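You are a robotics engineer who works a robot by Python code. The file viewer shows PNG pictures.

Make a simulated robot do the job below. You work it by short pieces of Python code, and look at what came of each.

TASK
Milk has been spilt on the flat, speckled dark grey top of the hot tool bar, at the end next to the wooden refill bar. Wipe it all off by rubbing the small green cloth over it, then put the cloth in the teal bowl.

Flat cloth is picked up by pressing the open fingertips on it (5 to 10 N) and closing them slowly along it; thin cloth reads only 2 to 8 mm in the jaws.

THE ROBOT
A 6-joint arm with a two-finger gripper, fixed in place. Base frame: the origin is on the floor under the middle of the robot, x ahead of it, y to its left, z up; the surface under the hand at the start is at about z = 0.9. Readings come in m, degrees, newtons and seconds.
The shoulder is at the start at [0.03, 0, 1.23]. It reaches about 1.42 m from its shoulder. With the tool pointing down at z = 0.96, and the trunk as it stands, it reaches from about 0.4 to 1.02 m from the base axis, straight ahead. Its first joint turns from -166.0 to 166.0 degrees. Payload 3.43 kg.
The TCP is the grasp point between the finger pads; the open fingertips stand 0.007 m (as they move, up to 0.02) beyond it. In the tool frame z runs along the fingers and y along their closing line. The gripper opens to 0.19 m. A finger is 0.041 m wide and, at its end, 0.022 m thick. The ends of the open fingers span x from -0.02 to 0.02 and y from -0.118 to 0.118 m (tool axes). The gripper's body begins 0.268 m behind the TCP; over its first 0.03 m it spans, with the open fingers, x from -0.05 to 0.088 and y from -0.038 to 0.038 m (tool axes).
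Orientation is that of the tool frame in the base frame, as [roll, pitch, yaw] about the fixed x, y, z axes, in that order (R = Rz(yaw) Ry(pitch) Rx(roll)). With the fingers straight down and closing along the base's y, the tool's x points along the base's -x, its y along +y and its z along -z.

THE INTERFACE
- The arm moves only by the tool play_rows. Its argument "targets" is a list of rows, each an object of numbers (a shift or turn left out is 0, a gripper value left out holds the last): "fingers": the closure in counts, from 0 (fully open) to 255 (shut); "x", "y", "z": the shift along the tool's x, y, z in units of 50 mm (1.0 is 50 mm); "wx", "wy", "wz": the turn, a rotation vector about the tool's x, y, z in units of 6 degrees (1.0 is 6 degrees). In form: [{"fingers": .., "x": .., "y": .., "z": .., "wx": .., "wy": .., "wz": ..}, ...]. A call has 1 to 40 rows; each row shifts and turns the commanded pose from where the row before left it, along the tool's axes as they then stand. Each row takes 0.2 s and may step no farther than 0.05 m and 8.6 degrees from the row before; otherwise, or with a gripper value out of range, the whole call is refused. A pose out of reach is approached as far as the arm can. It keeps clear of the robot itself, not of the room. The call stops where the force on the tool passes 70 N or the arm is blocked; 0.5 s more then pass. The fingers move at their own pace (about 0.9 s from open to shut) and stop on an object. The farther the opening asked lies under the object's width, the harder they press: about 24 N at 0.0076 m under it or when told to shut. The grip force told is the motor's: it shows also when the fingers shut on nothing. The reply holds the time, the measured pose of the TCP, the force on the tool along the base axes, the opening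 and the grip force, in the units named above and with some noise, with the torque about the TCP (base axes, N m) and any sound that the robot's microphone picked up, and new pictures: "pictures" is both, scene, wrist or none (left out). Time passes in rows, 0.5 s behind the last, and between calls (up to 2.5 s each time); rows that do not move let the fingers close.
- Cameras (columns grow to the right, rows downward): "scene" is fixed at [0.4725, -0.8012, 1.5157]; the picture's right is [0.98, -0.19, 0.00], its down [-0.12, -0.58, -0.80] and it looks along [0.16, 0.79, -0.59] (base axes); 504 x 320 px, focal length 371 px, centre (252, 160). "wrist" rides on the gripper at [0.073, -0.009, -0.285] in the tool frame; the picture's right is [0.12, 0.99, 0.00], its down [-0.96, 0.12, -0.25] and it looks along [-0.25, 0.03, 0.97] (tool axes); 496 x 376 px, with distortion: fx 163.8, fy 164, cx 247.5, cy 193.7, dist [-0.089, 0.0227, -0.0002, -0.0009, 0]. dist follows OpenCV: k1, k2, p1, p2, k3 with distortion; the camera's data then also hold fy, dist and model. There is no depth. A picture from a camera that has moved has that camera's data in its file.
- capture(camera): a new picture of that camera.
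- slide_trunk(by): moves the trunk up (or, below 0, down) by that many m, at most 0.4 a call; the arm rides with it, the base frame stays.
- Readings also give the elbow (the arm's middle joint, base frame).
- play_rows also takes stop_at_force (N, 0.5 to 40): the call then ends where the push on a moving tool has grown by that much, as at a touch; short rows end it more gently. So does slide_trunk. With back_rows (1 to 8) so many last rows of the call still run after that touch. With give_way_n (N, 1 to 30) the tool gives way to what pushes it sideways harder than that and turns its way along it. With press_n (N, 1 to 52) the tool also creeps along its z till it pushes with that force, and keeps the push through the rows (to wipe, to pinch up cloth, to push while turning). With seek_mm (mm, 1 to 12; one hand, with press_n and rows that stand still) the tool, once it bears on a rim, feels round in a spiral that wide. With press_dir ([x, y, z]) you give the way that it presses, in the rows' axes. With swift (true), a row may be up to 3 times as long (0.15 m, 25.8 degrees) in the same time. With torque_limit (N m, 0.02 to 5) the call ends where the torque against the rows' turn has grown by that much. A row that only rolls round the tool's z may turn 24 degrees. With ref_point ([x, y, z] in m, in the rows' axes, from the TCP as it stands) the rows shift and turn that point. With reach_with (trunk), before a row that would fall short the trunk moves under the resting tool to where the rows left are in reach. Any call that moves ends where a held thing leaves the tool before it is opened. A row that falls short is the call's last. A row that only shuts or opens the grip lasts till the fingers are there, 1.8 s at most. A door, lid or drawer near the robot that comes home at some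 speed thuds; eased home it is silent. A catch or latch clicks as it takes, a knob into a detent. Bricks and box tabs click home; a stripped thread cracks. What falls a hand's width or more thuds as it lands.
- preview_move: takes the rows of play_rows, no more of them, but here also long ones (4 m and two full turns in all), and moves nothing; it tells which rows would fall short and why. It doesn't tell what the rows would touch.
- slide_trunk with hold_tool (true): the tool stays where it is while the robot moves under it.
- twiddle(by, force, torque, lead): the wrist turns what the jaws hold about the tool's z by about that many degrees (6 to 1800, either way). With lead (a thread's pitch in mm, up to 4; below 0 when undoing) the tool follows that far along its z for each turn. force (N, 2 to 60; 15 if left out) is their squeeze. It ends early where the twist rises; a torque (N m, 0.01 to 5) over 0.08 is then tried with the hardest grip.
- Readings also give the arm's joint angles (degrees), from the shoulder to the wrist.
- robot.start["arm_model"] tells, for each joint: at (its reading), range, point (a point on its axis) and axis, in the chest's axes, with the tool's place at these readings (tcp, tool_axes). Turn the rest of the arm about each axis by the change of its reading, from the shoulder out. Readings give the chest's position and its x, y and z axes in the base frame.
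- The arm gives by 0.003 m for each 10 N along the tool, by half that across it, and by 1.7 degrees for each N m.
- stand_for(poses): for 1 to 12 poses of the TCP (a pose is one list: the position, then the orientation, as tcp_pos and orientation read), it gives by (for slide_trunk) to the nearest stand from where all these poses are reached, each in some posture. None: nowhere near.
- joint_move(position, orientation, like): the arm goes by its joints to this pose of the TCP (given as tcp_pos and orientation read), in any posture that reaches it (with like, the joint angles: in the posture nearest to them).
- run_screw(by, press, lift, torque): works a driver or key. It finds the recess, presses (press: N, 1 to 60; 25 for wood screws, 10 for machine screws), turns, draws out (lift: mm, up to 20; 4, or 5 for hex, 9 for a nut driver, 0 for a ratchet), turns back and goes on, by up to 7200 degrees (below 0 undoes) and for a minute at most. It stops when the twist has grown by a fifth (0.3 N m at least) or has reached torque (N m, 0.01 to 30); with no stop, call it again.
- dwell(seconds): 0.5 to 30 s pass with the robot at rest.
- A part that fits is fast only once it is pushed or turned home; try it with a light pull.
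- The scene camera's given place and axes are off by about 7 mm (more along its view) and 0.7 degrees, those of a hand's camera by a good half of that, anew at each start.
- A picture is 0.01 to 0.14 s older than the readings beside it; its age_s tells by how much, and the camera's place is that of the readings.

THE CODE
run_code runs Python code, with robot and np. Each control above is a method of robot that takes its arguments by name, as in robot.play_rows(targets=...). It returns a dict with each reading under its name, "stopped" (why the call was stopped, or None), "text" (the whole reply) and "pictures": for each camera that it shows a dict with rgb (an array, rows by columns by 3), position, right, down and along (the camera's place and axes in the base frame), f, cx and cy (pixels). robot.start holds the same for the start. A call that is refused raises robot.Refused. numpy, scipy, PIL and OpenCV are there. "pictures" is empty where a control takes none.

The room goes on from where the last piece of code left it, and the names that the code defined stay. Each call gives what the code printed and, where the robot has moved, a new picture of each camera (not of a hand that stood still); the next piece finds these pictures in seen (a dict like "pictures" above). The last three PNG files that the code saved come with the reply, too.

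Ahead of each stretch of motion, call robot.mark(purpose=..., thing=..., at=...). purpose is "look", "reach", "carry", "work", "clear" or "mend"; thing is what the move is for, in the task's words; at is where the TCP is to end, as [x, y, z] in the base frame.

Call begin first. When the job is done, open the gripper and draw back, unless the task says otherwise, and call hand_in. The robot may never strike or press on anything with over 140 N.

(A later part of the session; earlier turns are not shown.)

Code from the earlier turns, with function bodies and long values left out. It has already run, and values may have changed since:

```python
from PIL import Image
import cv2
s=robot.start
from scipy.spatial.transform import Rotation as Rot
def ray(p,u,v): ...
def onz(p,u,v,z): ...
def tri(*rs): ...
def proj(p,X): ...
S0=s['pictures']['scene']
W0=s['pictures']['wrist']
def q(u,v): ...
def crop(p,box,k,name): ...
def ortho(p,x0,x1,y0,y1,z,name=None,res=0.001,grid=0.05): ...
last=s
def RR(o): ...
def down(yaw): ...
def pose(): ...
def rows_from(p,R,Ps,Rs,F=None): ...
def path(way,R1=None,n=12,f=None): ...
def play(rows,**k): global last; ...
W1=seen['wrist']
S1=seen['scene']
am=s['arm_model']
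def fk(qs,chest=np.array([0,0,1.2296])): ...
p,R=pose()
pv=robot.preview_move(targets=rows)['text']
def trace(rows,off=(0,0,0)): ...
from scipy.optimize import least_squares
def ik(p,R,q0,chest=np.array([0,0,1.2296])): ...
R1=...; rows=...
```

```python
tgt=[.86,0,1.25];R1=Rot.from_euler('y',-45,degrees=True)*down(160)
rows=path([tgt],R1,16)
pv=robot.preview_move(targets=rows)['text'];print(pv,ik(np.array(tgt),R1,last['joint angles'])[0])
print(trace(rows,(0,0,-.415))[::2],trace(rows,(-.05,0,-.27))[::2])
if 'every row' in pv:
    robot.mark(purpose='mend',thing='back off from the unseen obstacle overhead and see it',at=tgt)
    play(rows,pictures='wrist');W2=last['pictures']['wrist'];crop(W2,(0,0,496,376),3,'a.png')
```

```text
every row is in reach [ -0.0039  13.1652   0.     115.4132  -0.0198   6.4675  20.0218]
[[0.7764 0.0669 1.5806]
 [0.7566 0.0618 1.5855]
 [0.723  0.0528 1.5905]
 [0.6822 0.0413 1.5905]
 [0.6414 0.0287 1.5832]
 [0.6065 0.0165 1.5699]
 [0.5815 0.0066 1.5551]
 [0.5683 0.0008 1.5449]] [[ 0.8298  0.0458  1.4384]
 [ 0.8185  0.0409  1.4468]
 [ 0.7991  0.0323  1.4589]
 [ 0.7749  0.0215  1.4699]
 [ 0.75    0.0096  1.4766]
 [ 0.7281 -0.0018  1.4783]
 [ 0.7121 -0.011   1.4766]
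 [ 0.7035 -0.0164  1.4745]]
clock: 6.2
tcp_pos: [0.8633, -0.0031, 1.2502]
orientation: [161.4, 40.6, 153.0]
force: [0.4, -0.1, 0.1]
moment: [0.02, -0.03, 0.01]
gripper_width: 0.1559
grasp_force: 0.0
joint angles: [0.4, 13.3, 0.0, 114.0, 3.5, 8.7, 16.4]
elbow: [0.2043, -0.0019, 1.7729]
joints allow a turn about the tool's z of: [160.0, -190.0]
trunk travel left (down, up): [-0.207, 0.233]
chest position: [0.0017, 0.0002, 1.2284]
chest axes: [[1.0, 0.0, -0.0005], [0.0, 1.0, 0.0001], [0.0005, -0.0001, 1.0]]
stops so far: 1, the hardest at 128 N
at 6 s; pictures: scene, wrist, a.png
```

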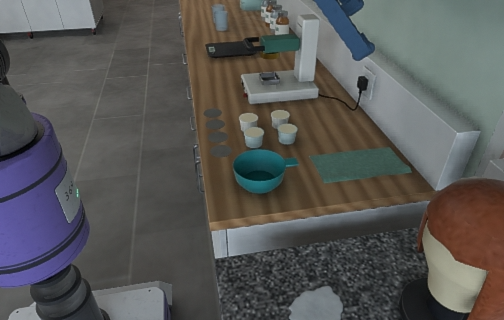

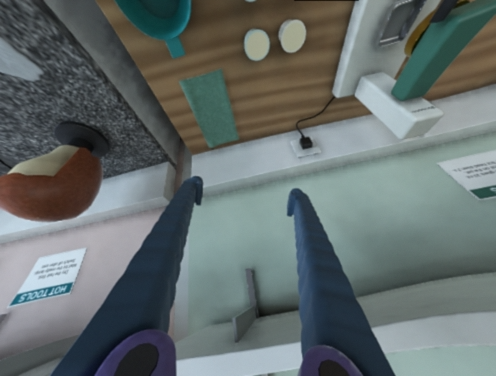

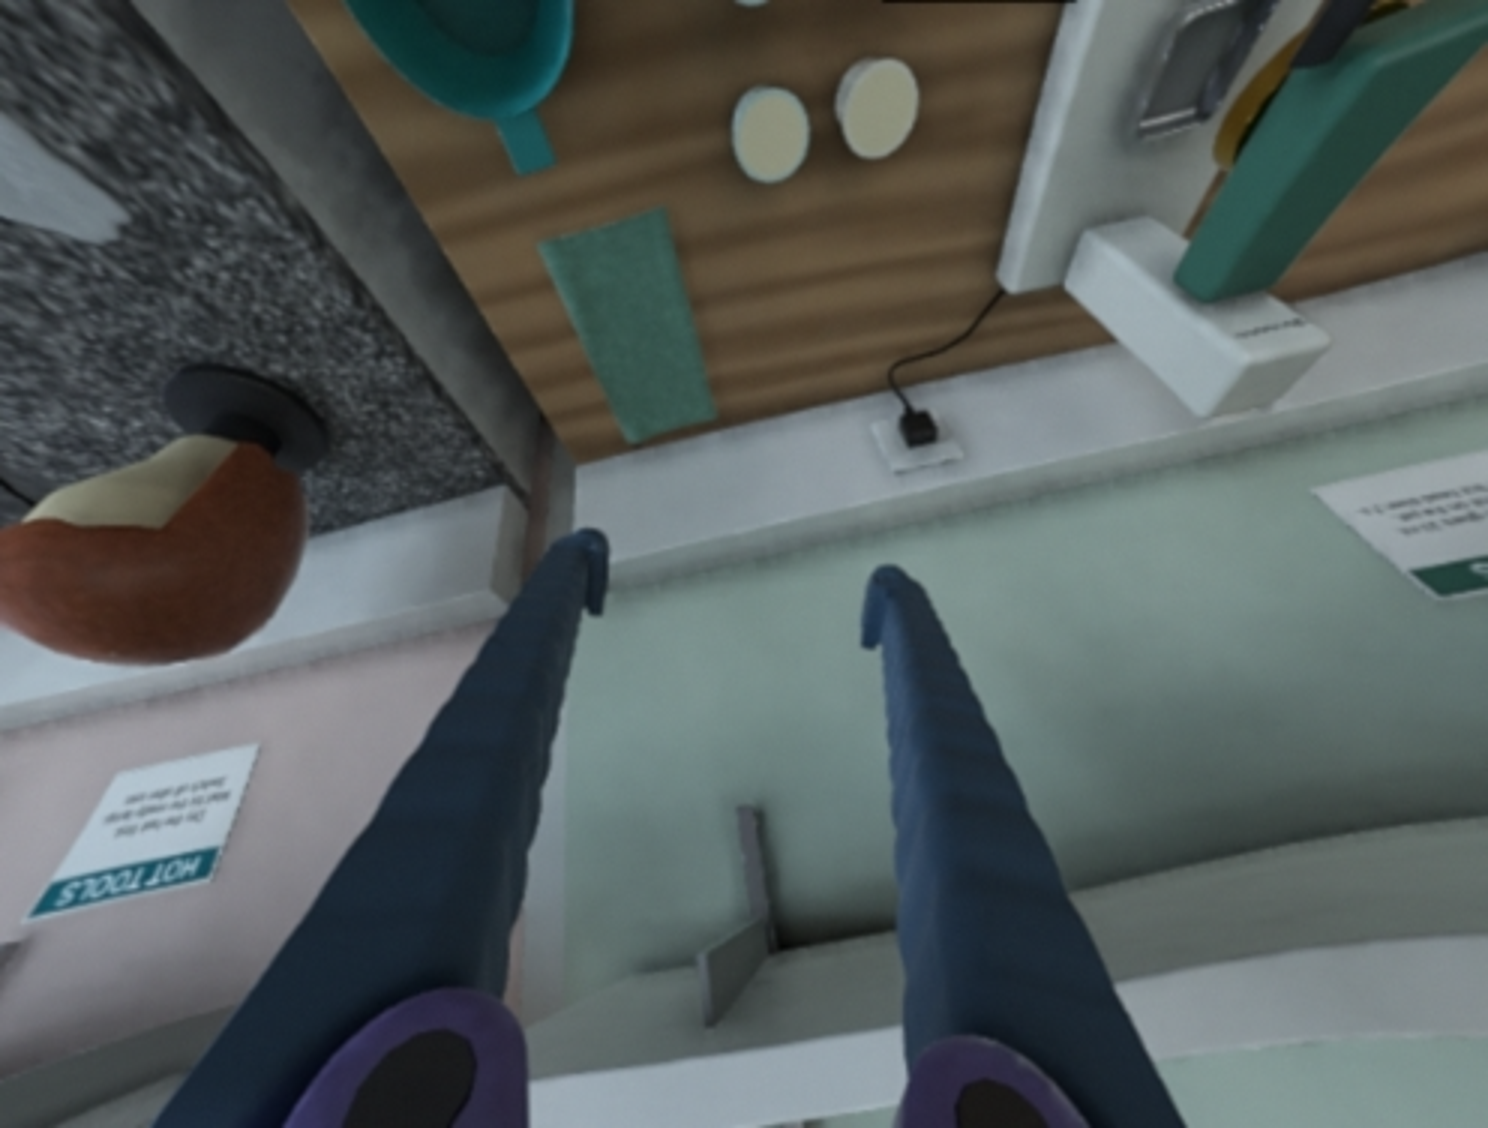

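```python
def onx(p,u,v,x):
    o,d=ray(p,u,v);return o+d*(x-o[0])/d[0]
print(W2['position'])
print('poster corner',tri(ray(W0,*q(1215,968)),ray(W2,*q(1312,490))))
print('poster2 corner',tri(ray(W1,*q(80,1075)),ray(W2,*q(259,744))))
print('upstand top front',tri(ray(W1,*q(553,845)),ray(S0,*q(1371,398))),'back',tri(ray(W1,*q(578,884)),ray(S0,*q(1440,392))))
for a,b in [((688,516),(665,209)),((739,699),(718,417)),((654,722),(631,445))]:print('cloth',tri(ray(W1,*q(*a)),ray(W2,*q(*b))),onz(W1,*q(*a),.902),onz(W2,*q(*b),.902))
print(onz(W2,*q(539,245),.902))
for xw in(1.09,1.11):
    B=[onx(W2,*q(*a),xw) for a in[(780,951),(890,932),(640,973),(1075,891),(1400,825),(240,1003),(100,1045)]];print(np.array(B))
    z=B[0][2]
    Fr=[onz(W2,*q(*a),z) for a in[(535,1080),(700,1058),(895,1027),(1120,983),(1400,938)]];print(np.array(Fr))
    print('top front',[onx(W2,*q(*a),Fr[1][0]) for a in[(890,1104),(1160,1060)]])
    print('bracket',onx(W2,*q(748,808),xw),onx(W2,*q(760,915),xw),onz(W2,*q(710,1025),z),onx(W2,*q(703,955),onz(W2,*q(710,1025),z)[0]))
im=Image.fromarray(np.clip(W2['rgb'].astype(float)*1.6,0,255).astype(np.uint8)).crop((0,240,496,376)).rotate(180);im.resize((im.width*3,im.height*3),Image.BICUBIC).save('a.png')
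```

```text
[0.6129 0.0125 1.4051]
poster corner (array([1.0766, 0.6108, 1.1648]), [0.0005760928587948018, 0.0005760928587946418])
poster2 corner (array([ 1.089 , -0.6398,  1.1765]), [0.00034014222515951477, 0.00034014222515951916])
upstand top front (array([ 1.0459, -0.2063,  1.0733]), [0.006818259850609069, 0.006818259850609026]) back (array([ 1.1058, -0.2046,  1.0695]), [0.007322845187455519, 0.007322845187455763])
cloth (array([ 0.7815, -0.0024,  0.9088]), [0.00016500136826464414, 0.0001650013682648119]) [ 0.7825 -0.0036  0.902 ] [ 0.7837 -0.0024  0.902 ]
cloth (array([ 1.0091, -0.0049,  0.9175]), [0.0012678959028970455, 0.0012678959028971457]) [ 1.0186 -0.0087  0.902 ] [ 1.0208 -0.0044  0.902 ]
cloth (array([ 1.0129, -0.116 ,  0.9218]), [0.0007629522205372178, 0.000762952220537176]) [ 1.0237 -0.1228  0.902 ] [ 1.0299 -0.122   0.902 ]
[ 0.7837 -0.1198  0.902 ]
[[ 1.09   -0.0459  1.457 ]
 [ 1.09    0.0439  1.4587]
 [ 1.09   -0.1644  1.456 ]
 [ 1.09    0.1949  1.4591]
 [ 1.09    0.4504  1.4606]
 [ 1.09   -0.5541  1.4322]
 [ 1.09   -0.6797  1.4375]]
[[ 0.8359 -0.1131  1.457 ]
 [ 0.8337 -0.0491  1.457 ]
 [ 0.8307  0.0205  1.457 ]
 [ 0.8277  0.0966  1.457 ]
 [ 0.8271  0.1832  1.457 ]]
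top front [array([0.8337, 0.013 , 1.4771]), array([0.8337, 0.1005, 1.4782])]
bracket [ 1.09   -0.0531  1.3436] [ 1.09   -0.0575  1.4292] [ 0.8799 -0.0561  1.457 ] [ 0.8799 -0.0558  1.4305]
[[ 1.11   -0.0484  1.4592]
 [ 1.11    0.0452  1.4609]
 [ 1.11   -0.1719  1.4582]
 [ 1.11    0.2026  1.4613]
 [ 1.11    0.4688  1.4629]
 [ 1.11   -0.5779  1.4333]
 [ 1.11   -0.7088  1.4389]]
[[ 0.8453 -0.1184  1.4592]
 [ 0.843  -0.0517  1.4592]
 [ 0.8398  0.0208  1.4592]
 [ 0.8367  0.1001  1.4592]
 [ 0.8361  0.1904  1.4592]]
top front [array([0.843 , 0.0131, 1.4801]), array([0.843 , 0.1042, 1.4812])]
bracket [ 1.11   -0.0559  1.3411] [ 1.11   -0.0604  1.4302] [ 0.8911 -0.059   1.4592] [ 0.8911 -0.0587  1.4316]
at 6 s; pictures: a.png
```

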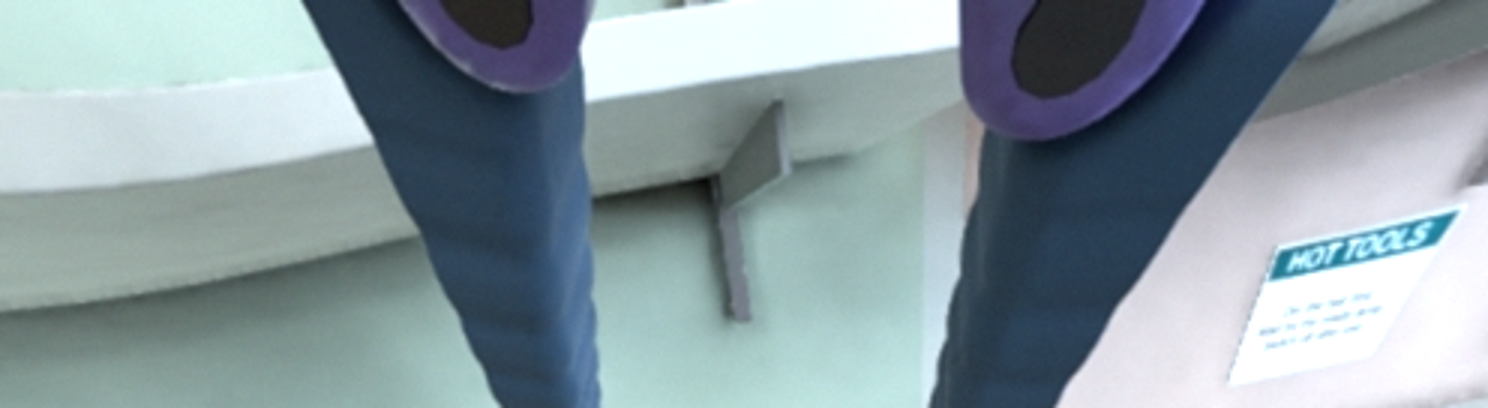

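```python
print('2nd shelf front',[onz(W2,*q(*a),1.434) for a in[(180,1073),(110,1098),(70,1122)]])
boxes={'shelf':([.825,-.215,1.455],[1.1,1,1.48]),'bracket':([.875,-.065,1.427],[1.1,-.048,1.457]),'shelf2':([.80,-1.5,1.43],[1.1,-.29,1.46]),'wig':([.77,-.6,.9],[.97,-.40,1.25]),'upstand':([1.035,-1.5,.9],[1.1,1,1.08]),'sealer':([.67,.28,.9],[.97,.46,1.17])}
def clear(P):
    out={}
    seg=np.vstack([np.linspace(P[3],P[4],10),np.linspace(P[4],P[5],30),np.linspace(P[5],P[7],30)])
    for k,(a,b) in boxes.items():
        out[k]=round(float(np.linalg.norm(seg-np.clip(seg,a,b),axis=1).min()),3)
    return out
def Rl(fwd,side,yaw):return Rot.from_euler('y',-fwd,degrees=True)*Rot.from_euler('x',side,degrees=True)*down(yaw)
for cz in(1.2296,1.03):
  ch=np.array([0,0,cz])
  for fwd,side,z in[(0,0,.92),(0,10,.92),(0,15,.92),(0,20,.92),(35,15,.99)]:
    R=Rl(fwd,side,90);qq,c=ik(np.array([.90,-.061,z]),R,[5,40,0,70,0,60,90],ch);P,_=fk(qq,ch)
    print(cz,fwd,side,qq.round(0),P[5],P[3],clear(P),proj(S0,P[5]))
```

```text
2nd shelf front [array([ 0.8234, -0.2523,  1.434 ]), array([ 0.8136, -0.2631,  1.434 ]), array([ 0.7958, -0.2478,  1.434 ])]
1.2296 0 0 [ 4. 54.  0. 69. -0. 57. 86.] [ 0.9   -0.061  1.335] [ 0.5151 -0.034   1.5301] {'shelf': 0.06, 'bracket': 0.064, 'shelf2': 0.238, 'wig': 0.339, 'upstand': 0.135, 'sealer': 0.341} [[386.7773  -4.2231]]
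1.2296 0 10 [ 9. 55.  0. 67. 11. 60. 75.] [ 0.9    -0.133   1.3287] [ 0.5167 -0.0745  1.52  ] {'shelf': 0.066, 'bracket': 0.091, 'shelf2': 0.176, 'wig': 0.277, 'upstand': 0.135, 'sealer': 0.341} [[404.3073   8.1808]]
1.2296 0 15 [11. 56.  0. 66. 17. 62. 71.] [ 0.9    -0.1684  1.3209] [ 0.5186 -0.0947  1.5107] {'shelf': 0.073, 'bracket': 0.118, 'shelf2': 0.148, 'wig': 0.242, 'upstand': 0.135, 'sealer': 0.341} [[413.2391  17.65  ]]
1.2296 0 20 [13. 58.  0. 64. 22. 65. 66.] [ 0.9    -0.2029  1.31  ] [ 0.521  -0.1147  1.4986] {'shelf': 0.082, 'bracket': 0.147, 'shelf2': 0.124, 'wig': 0.206, 'upstand': 0.135, 'sealer': 0.341} [[422.077  29.389]]
1.2296 35 15 [ 15.  38.   0. 108.  83.  23.  -6.] [ 0.6701 -0.1683  1.3184] [ 0.4036 -0.0984  1.6516] {'shelf': 0.204, 'bracket': 0.248, 'shelf2': 0.21, 'wig': 0.257, 'upstand': 0.135, 'sealer': 0.341} [[292.5403  26.4485]]
1.03 0 0 [ 4. 47.  0. 57. -0. 77. 86.] [ 0.9   -0.061  1.335] [ 0.4723 -0.0311  1.3912] {'shelf': 0.099, 'bracket': 0.084, 'shelf2': 0.246, 'wig': 0.339, 'upstand': 0.135, 'sealer': 0.341} [[386.7773  -4.2231]]
1.03 0 10 [ 9. 48.  0. 55. 10. 79. 79.] [ 0.9    -0.133   1.3287] [ 0.4758 -0.0683  1.3816] {'shelf': 0.106, 'bracket': 0.109, 'shelf2': 0.187, 'wig': 0.277, 'upstand': 0.135, 'sealer': 0.341} [[404.3071   8.1813]]
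1.03 0 15 [11. 49.  0. 54. 15. 80. 76.] [ 0.9    -0.1684  1.3209] [ 0.4786 -0.087   1.3737] {'shelf': 0.114, 'bracket': 0.135, 'shelf2': 0.163, 'wig': 0.242, 'upstand': 0.135, 'sealer': 0.341} [[413.2391  17.6511]]
1.03 0 20 [13. 50.  0. 53. 20. 82. 73.] [ 0.9    -0.2029  1.31  ] [ 0.4821 -0.1056  1.3637] {'shelf': 0.124, 'bracket': 0.164, 'shelf2': 0.146, 'wig': 0.206, 'upstand': 0.135, 'sealer': 0.341} [[422.0768  29.3907]]
1.03 35 15 [ 15.  25.   0. 100.  46.  33.  36.] [ 0.6701 -0.1683  1.3184] [ 0.304  -0.0723  1.5275] {'shelf': 0.207, 'bracket': 0.248, 'shelf2': 0.21, 'wig': 0.257, 'upstand': 0.135, 'sealer': 0.341} [[292.526   26.4606]]
at 6 s; pictures: none, as the robot has not moved
```

```python
def check(rows,every=2):
    pv=robot.preview_move(targets=rows)['text'];print(pv)
    p,R=pose();qq=np.array(last['joint angles']);ch=np.array(last['chest position']);m={}
    for i,r in enumerate(rows):
        p=p+R.apply([r.get(k,0) for k in 'xyz'])*.05;R=R*Rot.from_rotvec(np.radians([r.get(k,0) for k in('wx','wy','wz')])*6)
        qq,c=ik(p,R,qq,ch);P,_=fk(qq,ch)
        for k,v in clear(P).items():m[k]=min(m.get(k,9),v)
        if every and i%every==every-1:print(i,p,qq.round(0),P[5])
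    print(m);return 'every row' in pv
tgt=[.885,-.061,.99]
robot.mark(purpose='reach',thing='small green cloth',at=tgt)
last=robot.slide_trunk(by=-.195);print(last['text'])
rows=path([tgt],Rl(28,15,90),17,(45,122))
if last['stopped'] is None and check(rows):
    play(rows,pictures='both');S3=last['pictures']['scene'];W3=last['pictures']['wrist'];crop(S3,(0,0,504,320),3,'a.png');crop(W3,(0,0,496,376),3,'b.png')
```

```text
clock: 9.1
tcp_pos: [0.8617, -0.0022, 1.0552]
orientation: [161.3, 40.6, 152.9]
force: [0.9, 0.2, 1.0]
moment: [0.02, -0.01, -0.02]
gripper_width: 0.1559
grasp_force: 0.1
joint angles: [0.4, 13.2, 0.0, 114.1, 3.4, 8.7, 16.5]
elbow: [0.2024, -0.0029, 1.5821]
trunk travel left (down, up): [-0.012, 0.428]
chest position: [0.0002, 0.0008, 1.0344]
chest axes: [[1.0, 0.0, -0.0006], [0.0, 1.0, 0.0], [0.0006, 0.0, 1.0]]
stops so far: 1, the hardest at 128 N
every row is in reach
1 [ 0.8626 -0.0045  1.0527] [  1.  14.   0. 113.   6.  10.  17.] [ 0.5788 -0.0074  1.3555]
3 [ 0.865  -0.0104  1.0461] [  2.  15.   0. 111.   9.  13.  20.] [ 0.5935 -0.0175  1.3599]
5 [ 0.8684 -0.019   1.0366] [  4.  17.   0. 108.  14.  19.  24.] [ 0.6144 -0.0354  1.3644]
7 [ 0.8723 -0.029   1.0255] [  6.  19.   0. 104.  19.  24.  30.] [ 0.6379 -0.0612  1.3664]
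9 [ 0.8764 -0.0393  1.0141] [  8.  21.   0. 100.  24.  30.  36.] [ 0.6602 -0.0924  1.3643]
11 [ 0.8801 -0.0487  1.0036] [11. 24.  0. 97. 28. 35. 42.] [ 0.6781 -0.1241  1.3582]
13 [ 0.8831 -0.0562  0.9954] [13. 25.  0. 95. 32. 38. 47.] [ 0.6901 -0.1506  1.3504]
15 [ 0.8848 -0.0604  0.9907] [14. 27.  0. 94. 34. 40. 49.] [ 0.696  -0.1662  1.3448]
{'shelf': 0.17, 'bracket': 0.211, 'shelf2': 0.181, 'wig': 0.255, 'upstand': 0.15, 'sealer': 0.283}
clock: 12.8
tcp_pos: [0.8876, -0.06, 0.9882]
orientation: [151.4, -13.4, 96.9]
force: [-0.7, 0.0, -0.4]
moment: [0.04, 0.02, -0.03]
gripper_width: 0.0999
grasp_force: 0.1
joint angles: [14.1, 26.6, 0.0, 94.0, 33.6, 40.8, 50.3]
elbow: [0.319, -0.0702, 1.5249]
joints allow a turn about the tool's z of: [120.0, -220.0]
trunk travel left (down, up): [-0.012, 0.428]
chest position: [0.0006, 0.0008, 1.0343]
chest axes: [[1.0, 0.0, -0.0009], [0.0, 1.0, 0.0], [0.0009, 0.0, 1.0]]
stops so far: 1, the hardest at 128 N
at 13 s; pictures: scene, wrist, a.png, b.png
```

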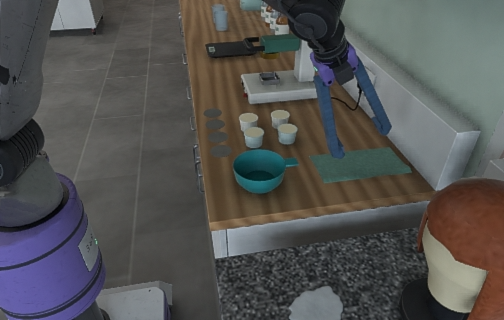

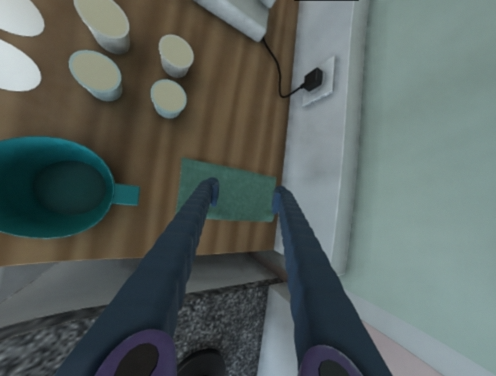

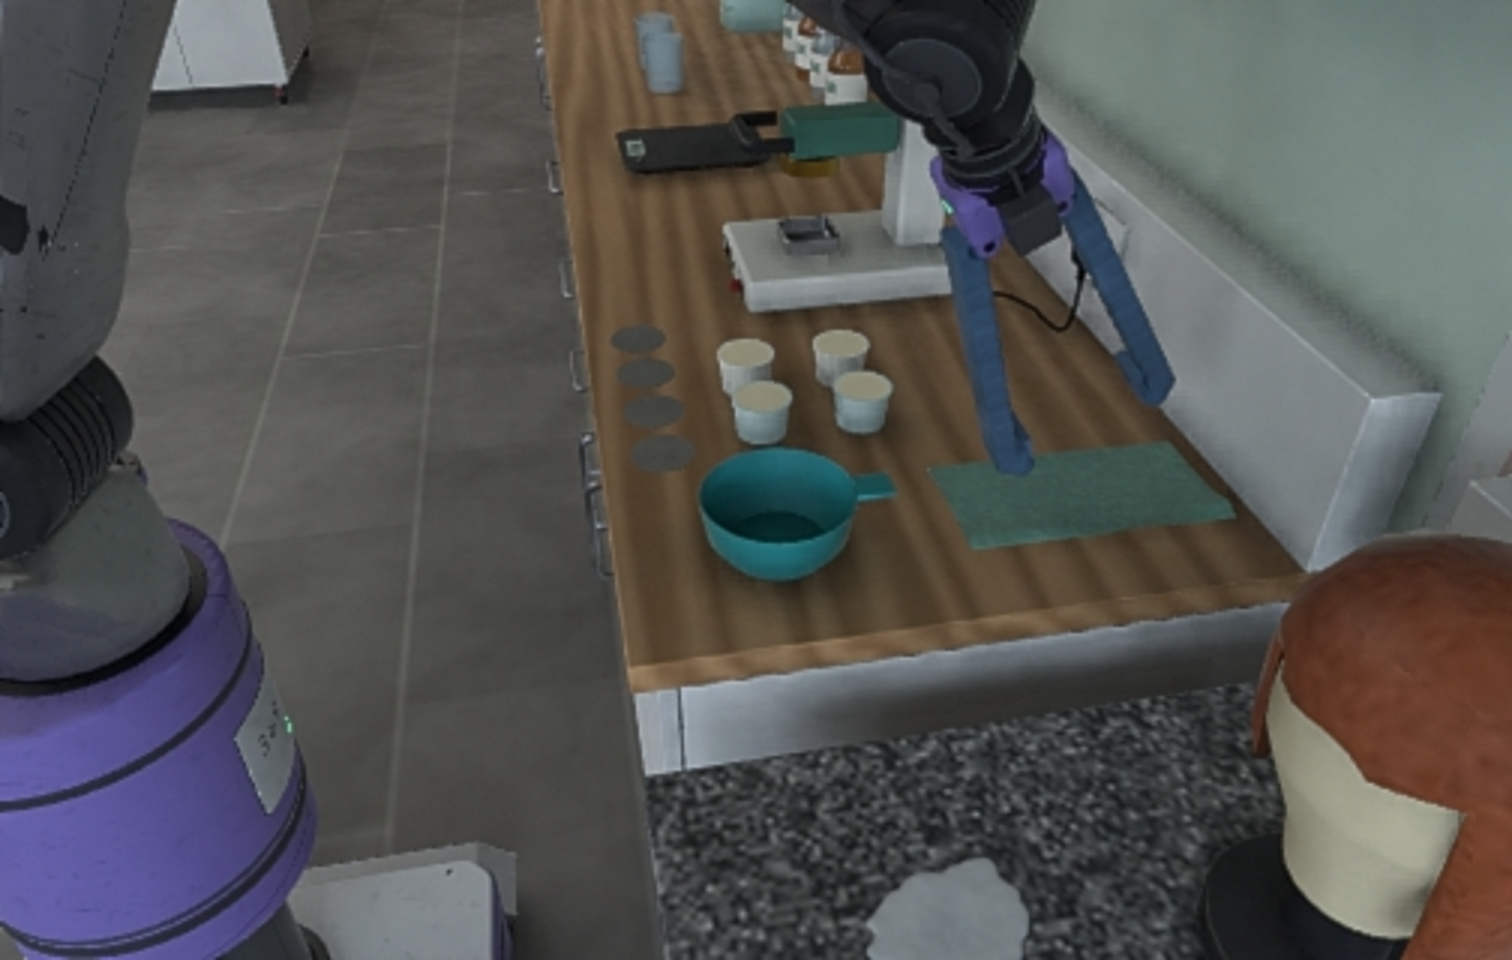

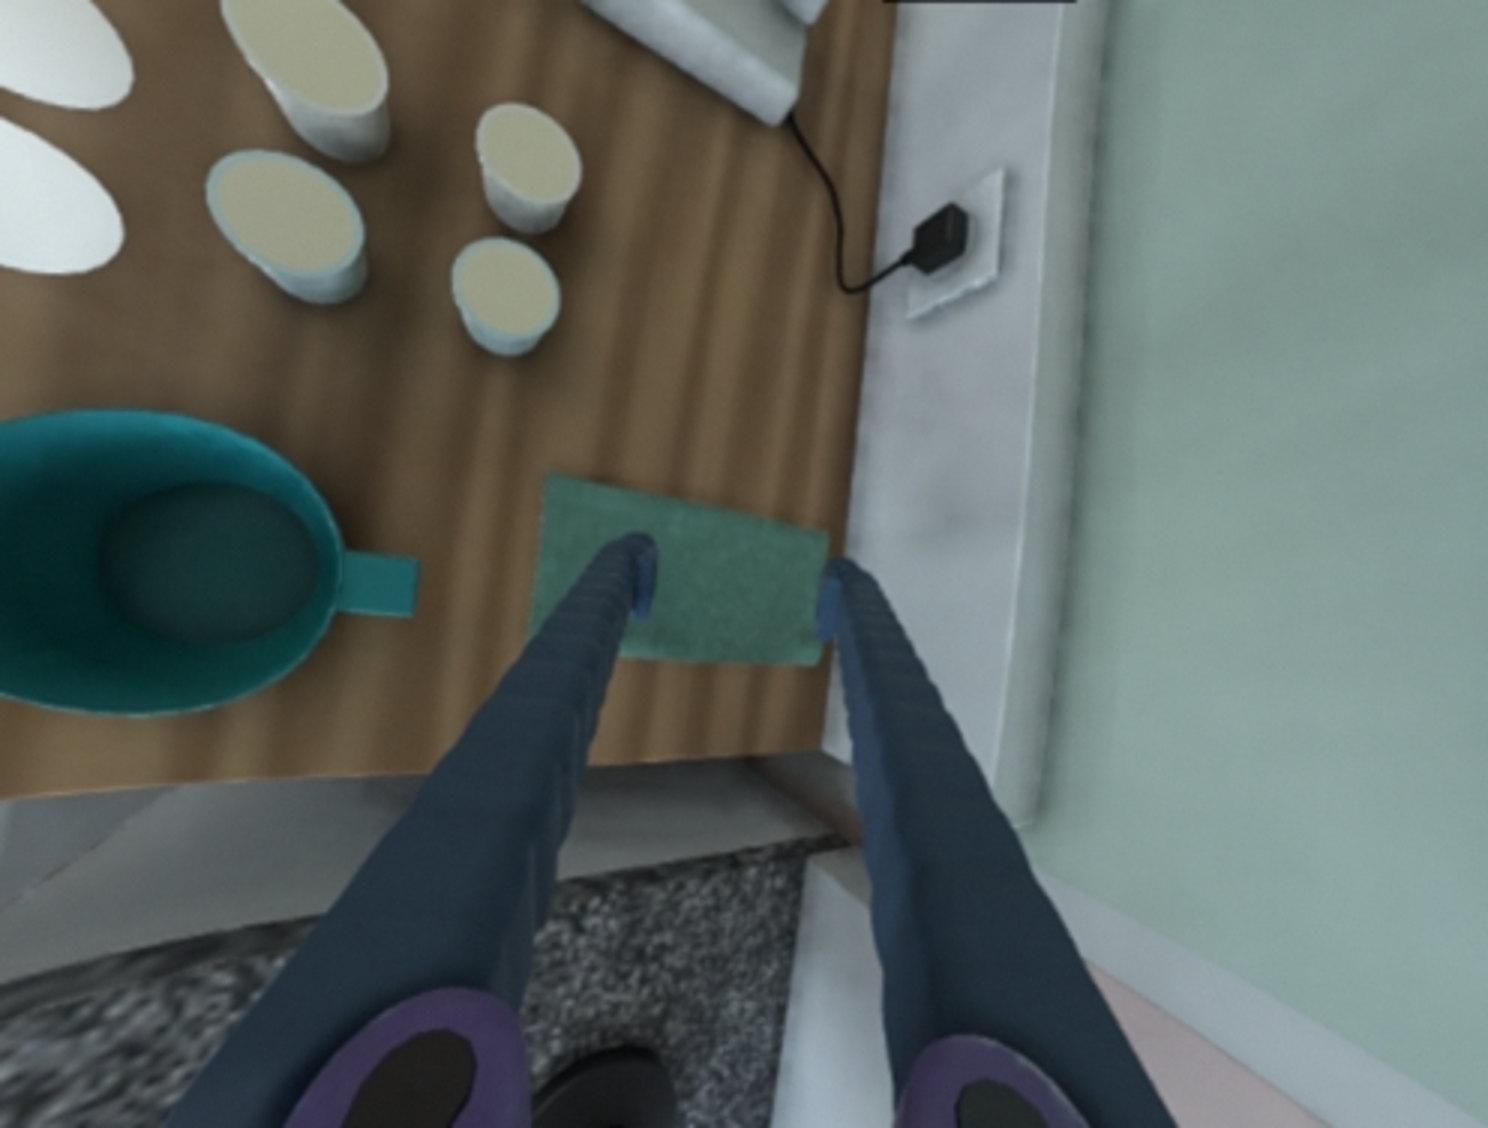

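```python
ch=np.array(last['chest position']);P,T=fk(last['joint angles'],ch)
fa=(P[5]-P[4]);fa/=np.linalg.norm(fa);a6=np.cross(fa,T[:,2]);a6/=np.linalg.norm(a6);print(a6,P[5])
k=5;im=cv2.resize(np.clip(S3['rgb'].astype(float)*1.9,0,255).astype(np.uint8),None,fx=k,fy=k,interpolation=cv2.INTER_CUBIC)
im=cv2.copyMakeBorder(im,300,0,0,0,cv2.BORDER_CONSTANT,value=(120,120,120))
def draw(X,c):
    uv=(proj(S3,X)+.5)*k+[0,300];cv2.polylines(im,[uv.astype(np.int32)],False,c,1)
draw(np.array([P[4],P[5],P[7]]),(255,0,0));draw(np.array([P[5]-.06*a6,P[5]+.06*a6]),(0,255,0))
b=np.cross(a6,fa);t=np.linspace(0,6.3,40)[:,None]
for d in(-.06,0,.06):draw(P[5]+d*a6+.05*(np.cos(t)*fa+np.sin(t)*b),(255,255,0))
Image.fromarray(im[:1200,1000:2100]).save('a.png')
ortho(W3,.5,1.1,-.3,.2,.903,'b.png',res=.0007)
for a,b in [((688,516),(546,473)),((739,699),(829,533)),((654,722),(819,665))]:print('cloth',tri(ray(W1,*q(*a)),ray(W3,*q(*b))),onz(W3,*q(*b),.903))
```

```text
[0.4755 0.7394 0.4767] [ 0.697  -0.167   1.3458]
cloth (array([ 0.7792, -0.0033,  0.9045]), [0.002907539446430595, 0.002907539446430624]) [ 0.7765 -0.0032  0.903 ]
cloth (array([ 1.0169, -0.0074,  0.9009]), [0.002451307524993469, 0.002451307524993439]) [ 1.0125 -0.0067  0.903 ]
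cloth (array([ 1.0295, -0.1263,  0.8898]), [0.0012901369062486784, 0.0012901369062488194]) [ 1.0175 -0.123   0.903 ]
at 13 s; pictures: a.png, b.png
```

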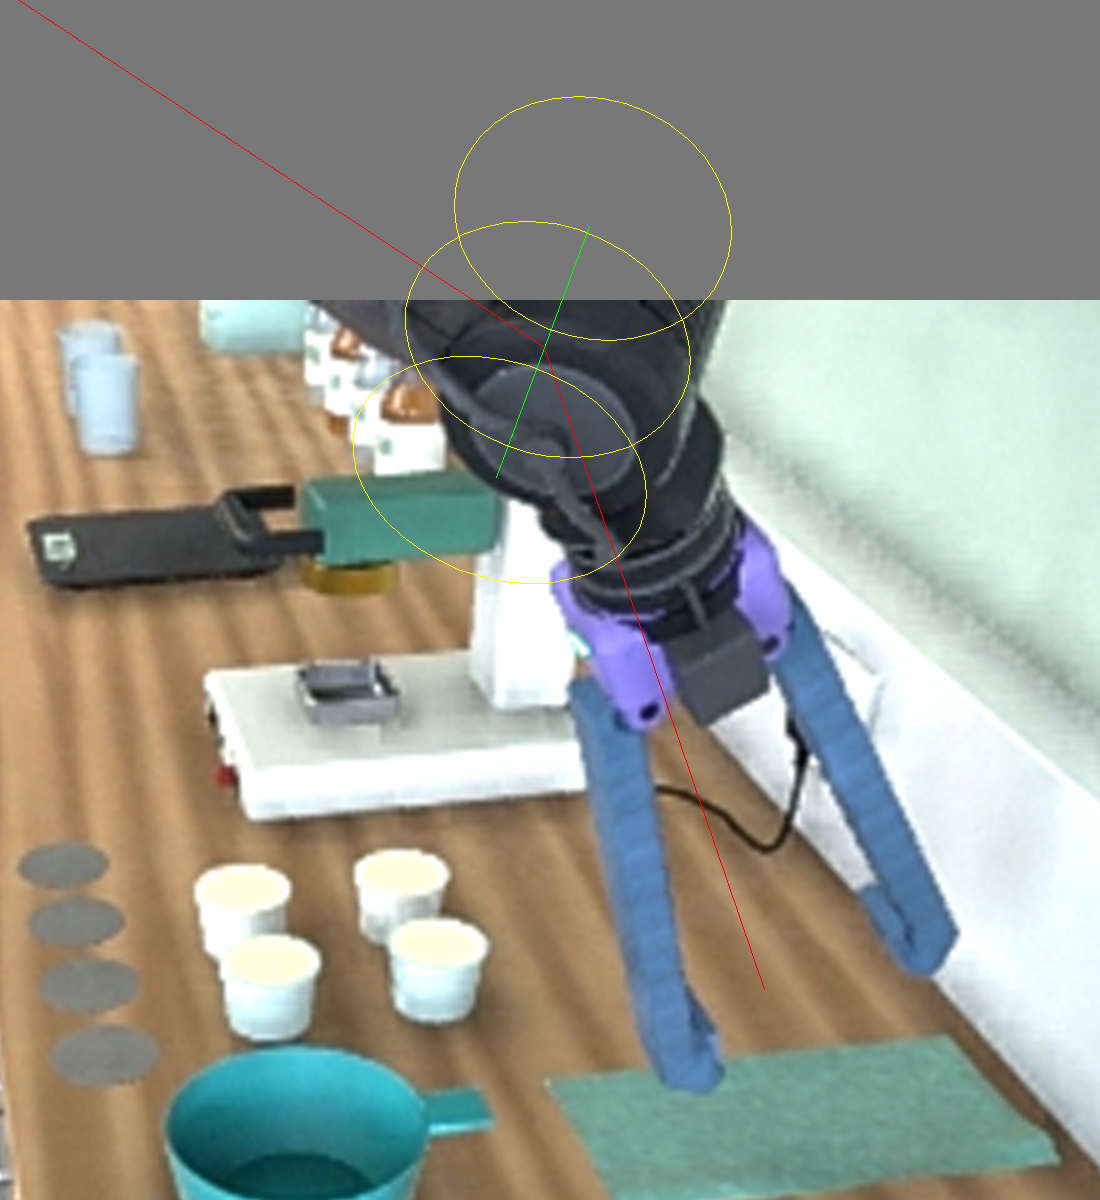

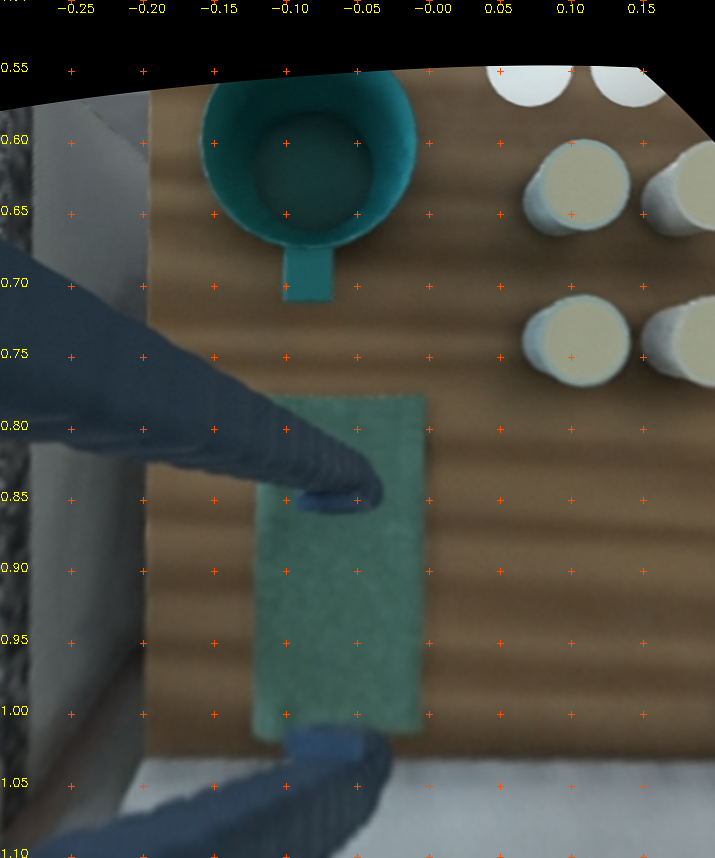

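```python
p,R=pose();n=18;t=np.arange(1,n+1)/n
u=1-(1-(3*t**2-2*t**3))**1.3
rv=(R.inv()*down(90)).as_rotvec();tgt=np.array([.901,-.062,.931])
Ps=p+(tgt-p)*(1-(1-u)**1.35)[:,None];Rs=[R*Rot.from_rotvec(rv*a) for a in u]
tips=np.array([[a,b,.018] for a in(-.02,.02) for b in(-.073,.073)])
print([round(float((pp+r.apply(tips))[:,2].min()),3) for pp,r in zip(Ps,Rs)])
rows=rows_from(p,R,Ps,Rs)
if check(rows):
    robot.mark(purpose='reach',thing='small green cloth',at=[.901,-.062,.92])
    play(rows+[{'z':.05}]*10,stop_at_force=5,pictures='both');crop(last['pictures']['scene'],(252,0,504,220),5,'a.png')
```

```text
[0.934, 0.932, 0.93, 0.927, 0.924, 0.921, 0.918, 0.916, 0.914, 0.913, 0.912, 0.911, 0.911, 0.912, 0.912, 0.913, 0.913, 0.913]
every row is in reach
1 [ 0.8884 -0.0601  0.9848] [14. 28.  0. 92. 31. 42. 53.] [ 0.7086 -0.1632  1.3444]
3 [ 0.8904 -0.0604  0.9761] [12. 29.  0. 89. 25. 44. 60.] [ 0.7306 -0.1513  1.3482]
5 [ 0.8931 -0.0608  0.9648] [10. 32.  0. 84. 18. 49. 67.] [ 0.7621 -0.1344  1.3516]
7 [ 0.8958 -0.0612  0.9532] [ 9. 35.  0. 78. 11. 55. 74.] [ 0.7985 -0.1152  1.353 ]
9 [ 0.8981 -0.0616  0.9433] [ 7. 39.  0. 71.  7. 62. 79.] [ 0.8345 -0.0964  1.3519]
11 [ 0.8997 -0.0618  0.9364] [ 6. 42.  0. 65.  3. 69. 83.] [ 0.8652 -0.0805  1.3495]
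13 [ 0.9006 -0.0619  0.9325] [ 5. 45.  0. 60.  1. 74. 85.] [ 0.887  -0.0692  1.3472]
15 [ 0.901  -0.062   0.9312] [ 4. 46.  0. 57.  0. 77. 86.] [ 0.8984 -0.0633  1.3461]
17 [ 0.901 -0.062  0.931] [ 4. 47.  0. 56. -0. 77. 86.] [ 0.901 -0.062  1.346]
{'shelf': 0.089, 'bracket': 0.073, 'shelf2': 0.175, 'wig': 0.256, 'upstand': 0.134, 'sealer': 0.34}
clock: 18.5
tcp_pos: [0.8997, -0.0625, 0.9195]
orientation: [179.9, -0.4, 90.2]
force: [-0.6, -0.4, 2.3]
moment: [-0.04, 0.03, 0.0]
gripper_width: 0.0999
grasp_force: 0.1
joint angles: [4.2, 46.1, 0.0, 57.9, 0.3, 75.8, 85.5]
elbow: [0.4697, -0.0331, 1.3987]
joints allow a turn about the tool's z of: [80.0, -250.0]
trunk travel left (down, up): [-0.012, 0.428]
chest position: [0.0009, -0.001, 1.0335]
chest axes: [[1.0, 0.0, -0.0011], [0.0, 1.0, 0.0], [0.0011, 0.0, 1.0]]
stops so far: 1, the hardest at 128 N
stopped in row 25: the force on the tool changed by as much as was asked; the commanded pose now lies on the row's line, as far along as the tool got
at 19 s; pictures: scene, wrist, a.png
```

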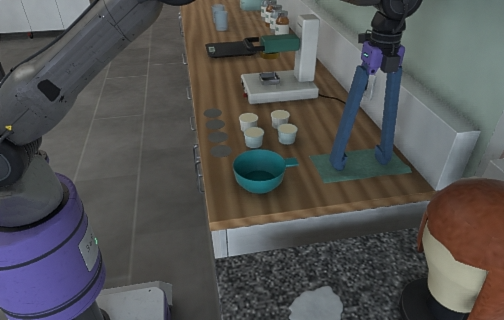

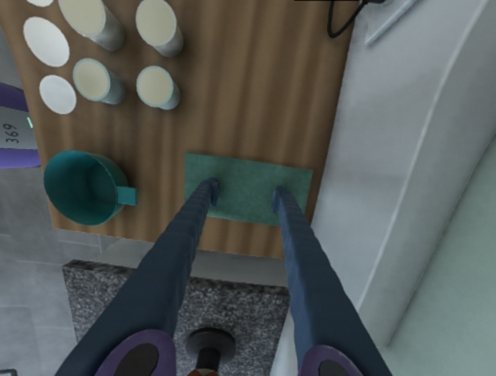

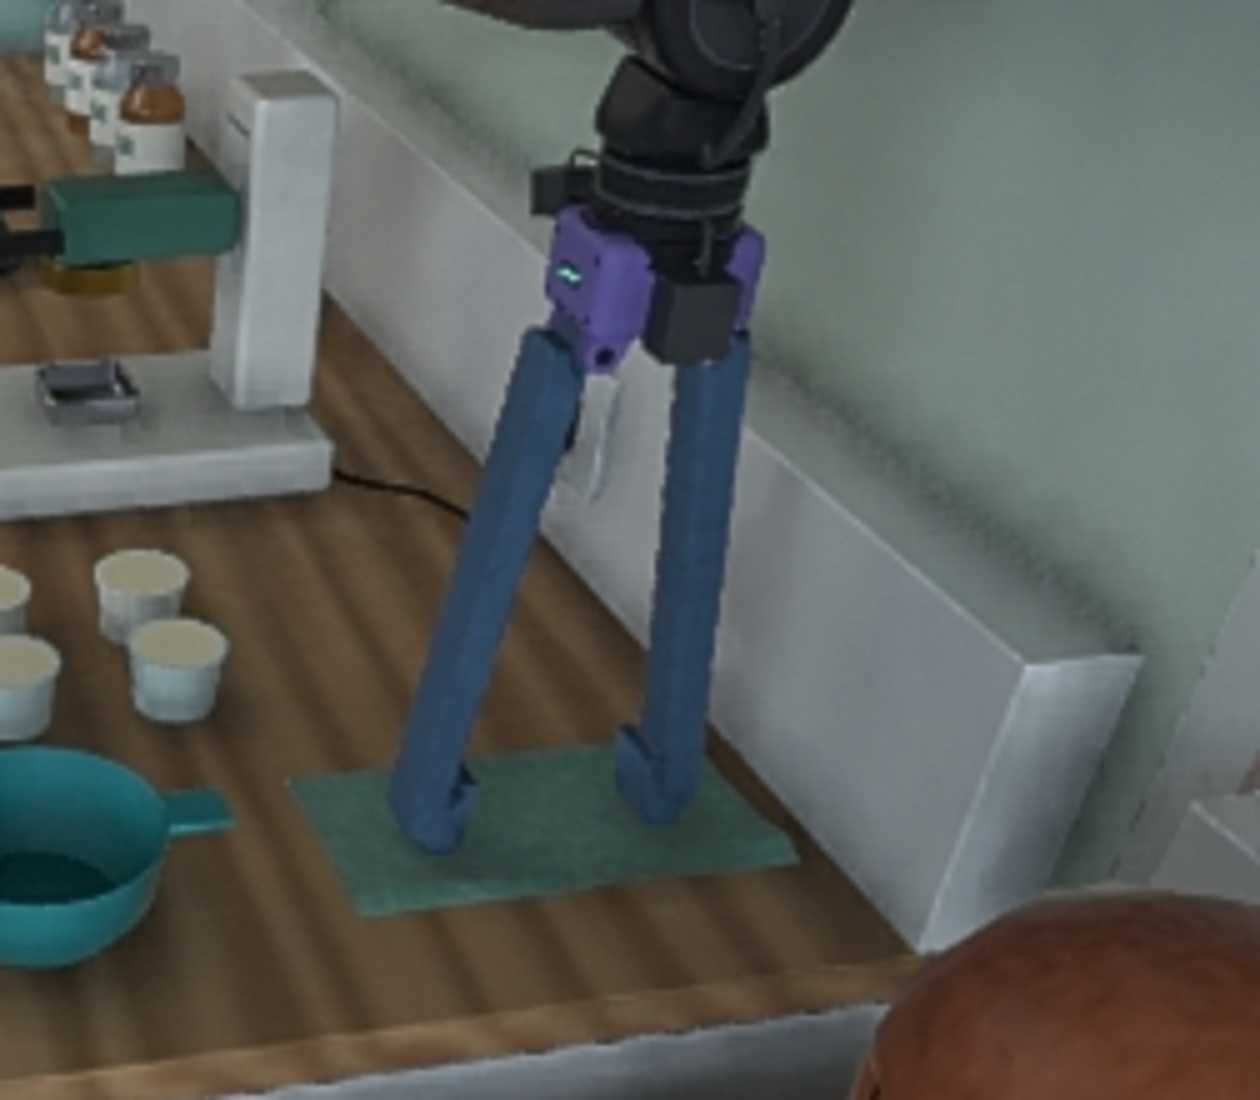

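```python
W4=last['pictures']['wrist']
robot.mark(purpose='reach',thing='small green cloth',at=[.9,-.062,.921])
rows=[{}]*3+[{'fingers':float(round(f))} for f in np.linspace(122,255,15)[1:]]+[{}]*2
play(rows,press_n=7,pictures='both');crop(last['pictures']['scene'],(282,90,452,220),7,'a.png');crop(last['pictures']['wrist'],(170,120,330,260),7,'b.png')
```

```text
clock: 29.9
tcp_pos: [0.8996, -0.0626, 0.9217]
orientation: [179.9, 0.0, 90.3]
force: [0.7, 0.5, 7.7]
mean force: [0.18, 0.01, 7.08]
moment: [0.01, 0.03, 0.0]
gripper_width: 0.0072
grasp_force: 4.6
joint angles: [4.1, 46.2, 0.0, 57.6, 0.0, 76.1, 85.6]
elbow: [0.4735, -0.0321, 1.3982]
joints allow a turn about the tool's z of: [80.0, -250.0]
trunk travel left (down, up): [-0.012, 0.428]
chest position: [0.0005, -0.001, 1.0336]
chest axes: [[1.0, 0.0, -0.0006], [0.0, 1.0, 0.0], [0.0006, 0.0, 1.0]]
stops so far: 1, the hardest at 128 N
at 30 s; pictures: scene, wrist, a.png, b.png
```

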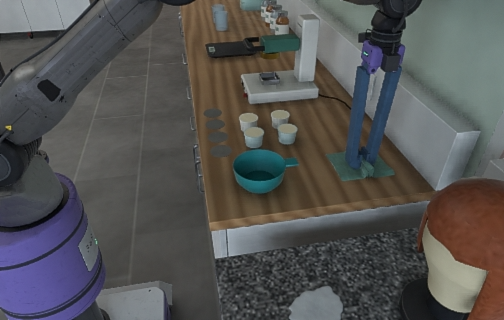

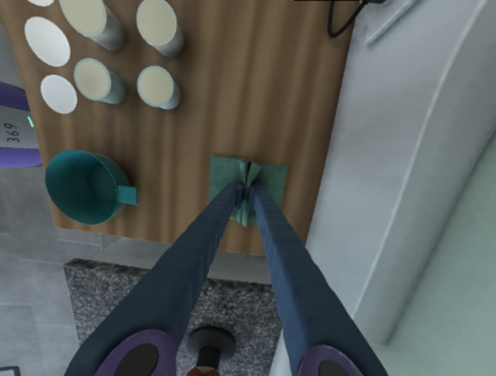

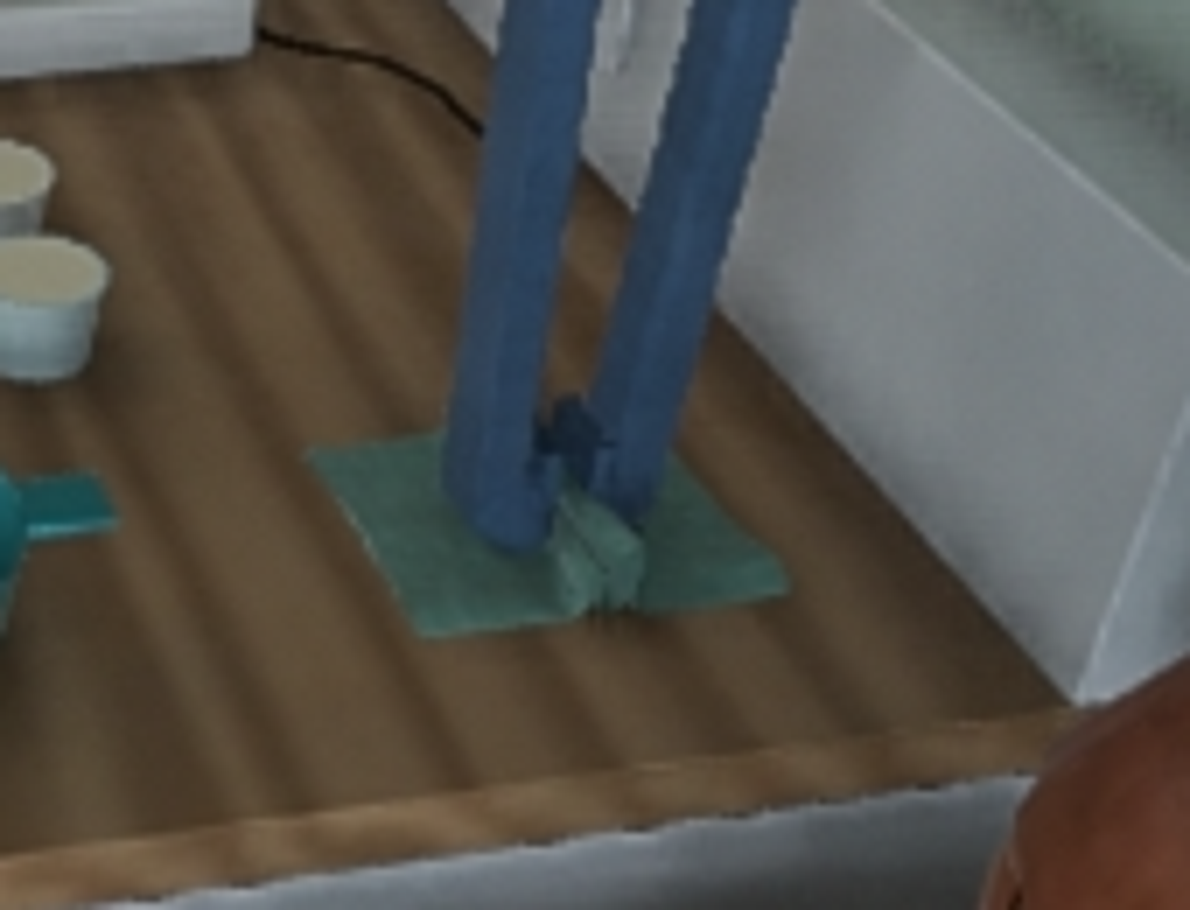

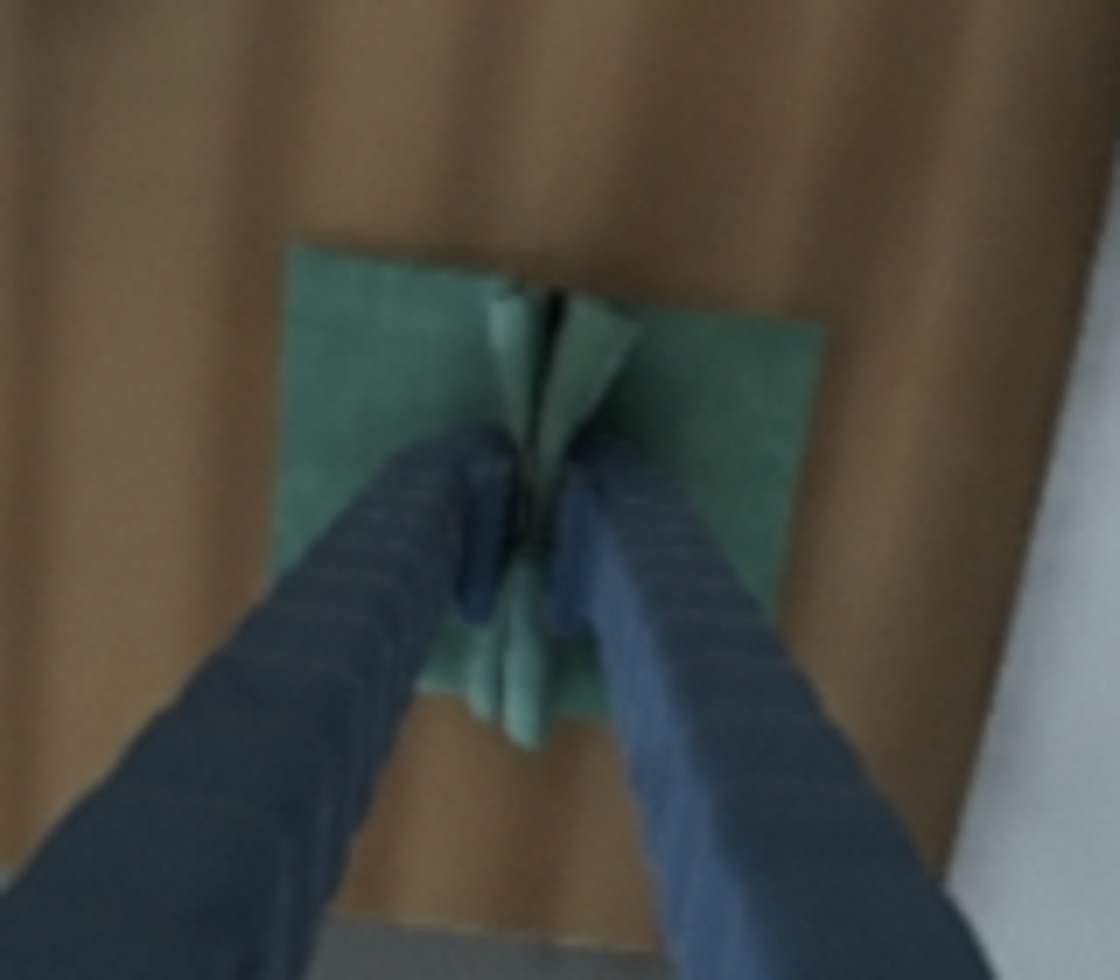

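```python
from scipy.interpolate import PchipInterpolator as PC
p,R=pose()
key=np.array([[0,*p,0],[.10,.895,-.064,.935,6],[.22,.875,-.078,.962,14],[.38,.83,-.125,1.0,19],[.62,.735,-.24,1.03,11],[.82,.67,-.345,1.03,3],[1,.64,-.43,1.02,0]])
sp=PC(key[:,0],key[:,1:]);n=26;t=np.arange(1,n+1)/n;K=sp(3*t**2-2*t**3)
rows=rows_from(p,R,K[:,:3],[Rl(a,0,90) for a in K[:,3]])
ok=check(rows)
w=trace(rows,(0,0,-.415));print('highest wrist near the shelf',w[w[:,0]>.74][:,2].max())
if ok and w[w[:,0]>.74][:,2].max()<1.385:
    robot.mark(purpose='carry',thing='small green cloth',at=[.64,-.43,1.02])
    play(rows,pictures='both');W5=last['pictures']['wrist'];crop(last['pictures']['scene'],(220,140,504,320),5,'a.png');crop(W5,(120,90,400,330),5,'b.png')
```

```text
every row is in reach
1 [ 0.8994 -0.0626  0.9234] [ 4. 45.  0. 59.  0. 74. 86.] [ 0.8924 -0.0626  1.3383]
3 [ 0.8974 -0.0632  0.9293] [ 4. 43.  0. 64.  0. 69. 86.] [ 0.8702 -0.0632  1.3434]
5 [ 0.8911 -0.0661  0.9418] [ 5. 38.  0. 72.  1. 61. 85.] [ 0.8301 -0.0661  1.3523]
7 [ 0.8738 -0.079   0.9633] [ 6. 31.  0. 83.  2. 52. 83.] [ 0.7716 -0.0789  1.3656]
9 [ 0.8459 -0.1074  0.9897] [ 9. 26.  0. 90.  4. 46. 79.] [ 0.7155 -0.1073  1.3837]
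11 [ 0.8072 -0.1505  1.0107] [13. 22.  0. 93.  5. 47. 74.] [ 0.6783 -0.1505  1.4052]
13 [ 0.7592 -0.2079  1.027 ] [18. 21.  0. 91.  5. 55. 69.] [ 0.6617 -0.2078  1.4304]
15 [ 0.7169 -0.2659  1.03  ] [23. 22.  0. 88.  4. 62. 65.] [ 0.6523 -0.2658  1.4399]
17 [ 0.6817 -0.3216  1.03  ] [27. 24.  0. 84.  2. 68. 62.] [ 0.6498 -0.3215  1.4438]
19 [ 0.6606 -0.367   1.0291] [31. 26.  0. 81.  1. 71. 59.] [ 0.6461 -0.3669  1.4439]
21 [ 0.6479 -0.4009  1.025 ] [33. 28.  0. 78.  0. 73. 57.] [ 0.643  -0.4009  1.44  ]
23 [ 0.6417 -0.4224  1.0214] [35. 29.  0. 77.  0. 74. 55.] [ 0.6408 -0.4224  1.4364]
25 [ 0.64 -0.43  1.02] [35. 30.  0. 76. -0. 74. 55.] [ 0.64   -0.4299  1.435 ]
{'shelf': 0.093, 'bracket': 0.081, 'shelf2': 0.146, 'wig': 0.114, 'upstand': 0.135, 'sealer': 0.343}
highest wrist near the shelf 1.374174039920268
clock: 36.8
tcp_pos: [0.6399, -0.4302, 1.0156]
orientation: [-180.0, 0.2, 90.1]
force: [0.5, -1.1, -0.1]
moment: [0.05, 0.02, -0.02]
gripper_width: 0.0069
grasp_force: 4.0
joint angles: [35.2, 29.4, 0.0, 76.9, -0.1, 73.6, 54.8]
elbow: [0.2883, -0.1837, 1.5131]
joints allow a turn about the tool's z of: [110.0, -220.0]
trunk travel left (down, up): [-0.012, 0.428]
chest position: [0.0006, -0.0012, 1.0336]
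chest axes: [[1.0, 0.0, -0.0008], [0.0, 1.0, 0.0002], [0.0008, -0.0002, 1.0]]
stops so far: 1, the hardest at 128 N
at 37 s; pictures: scene, wrist, a.png, b.png
```

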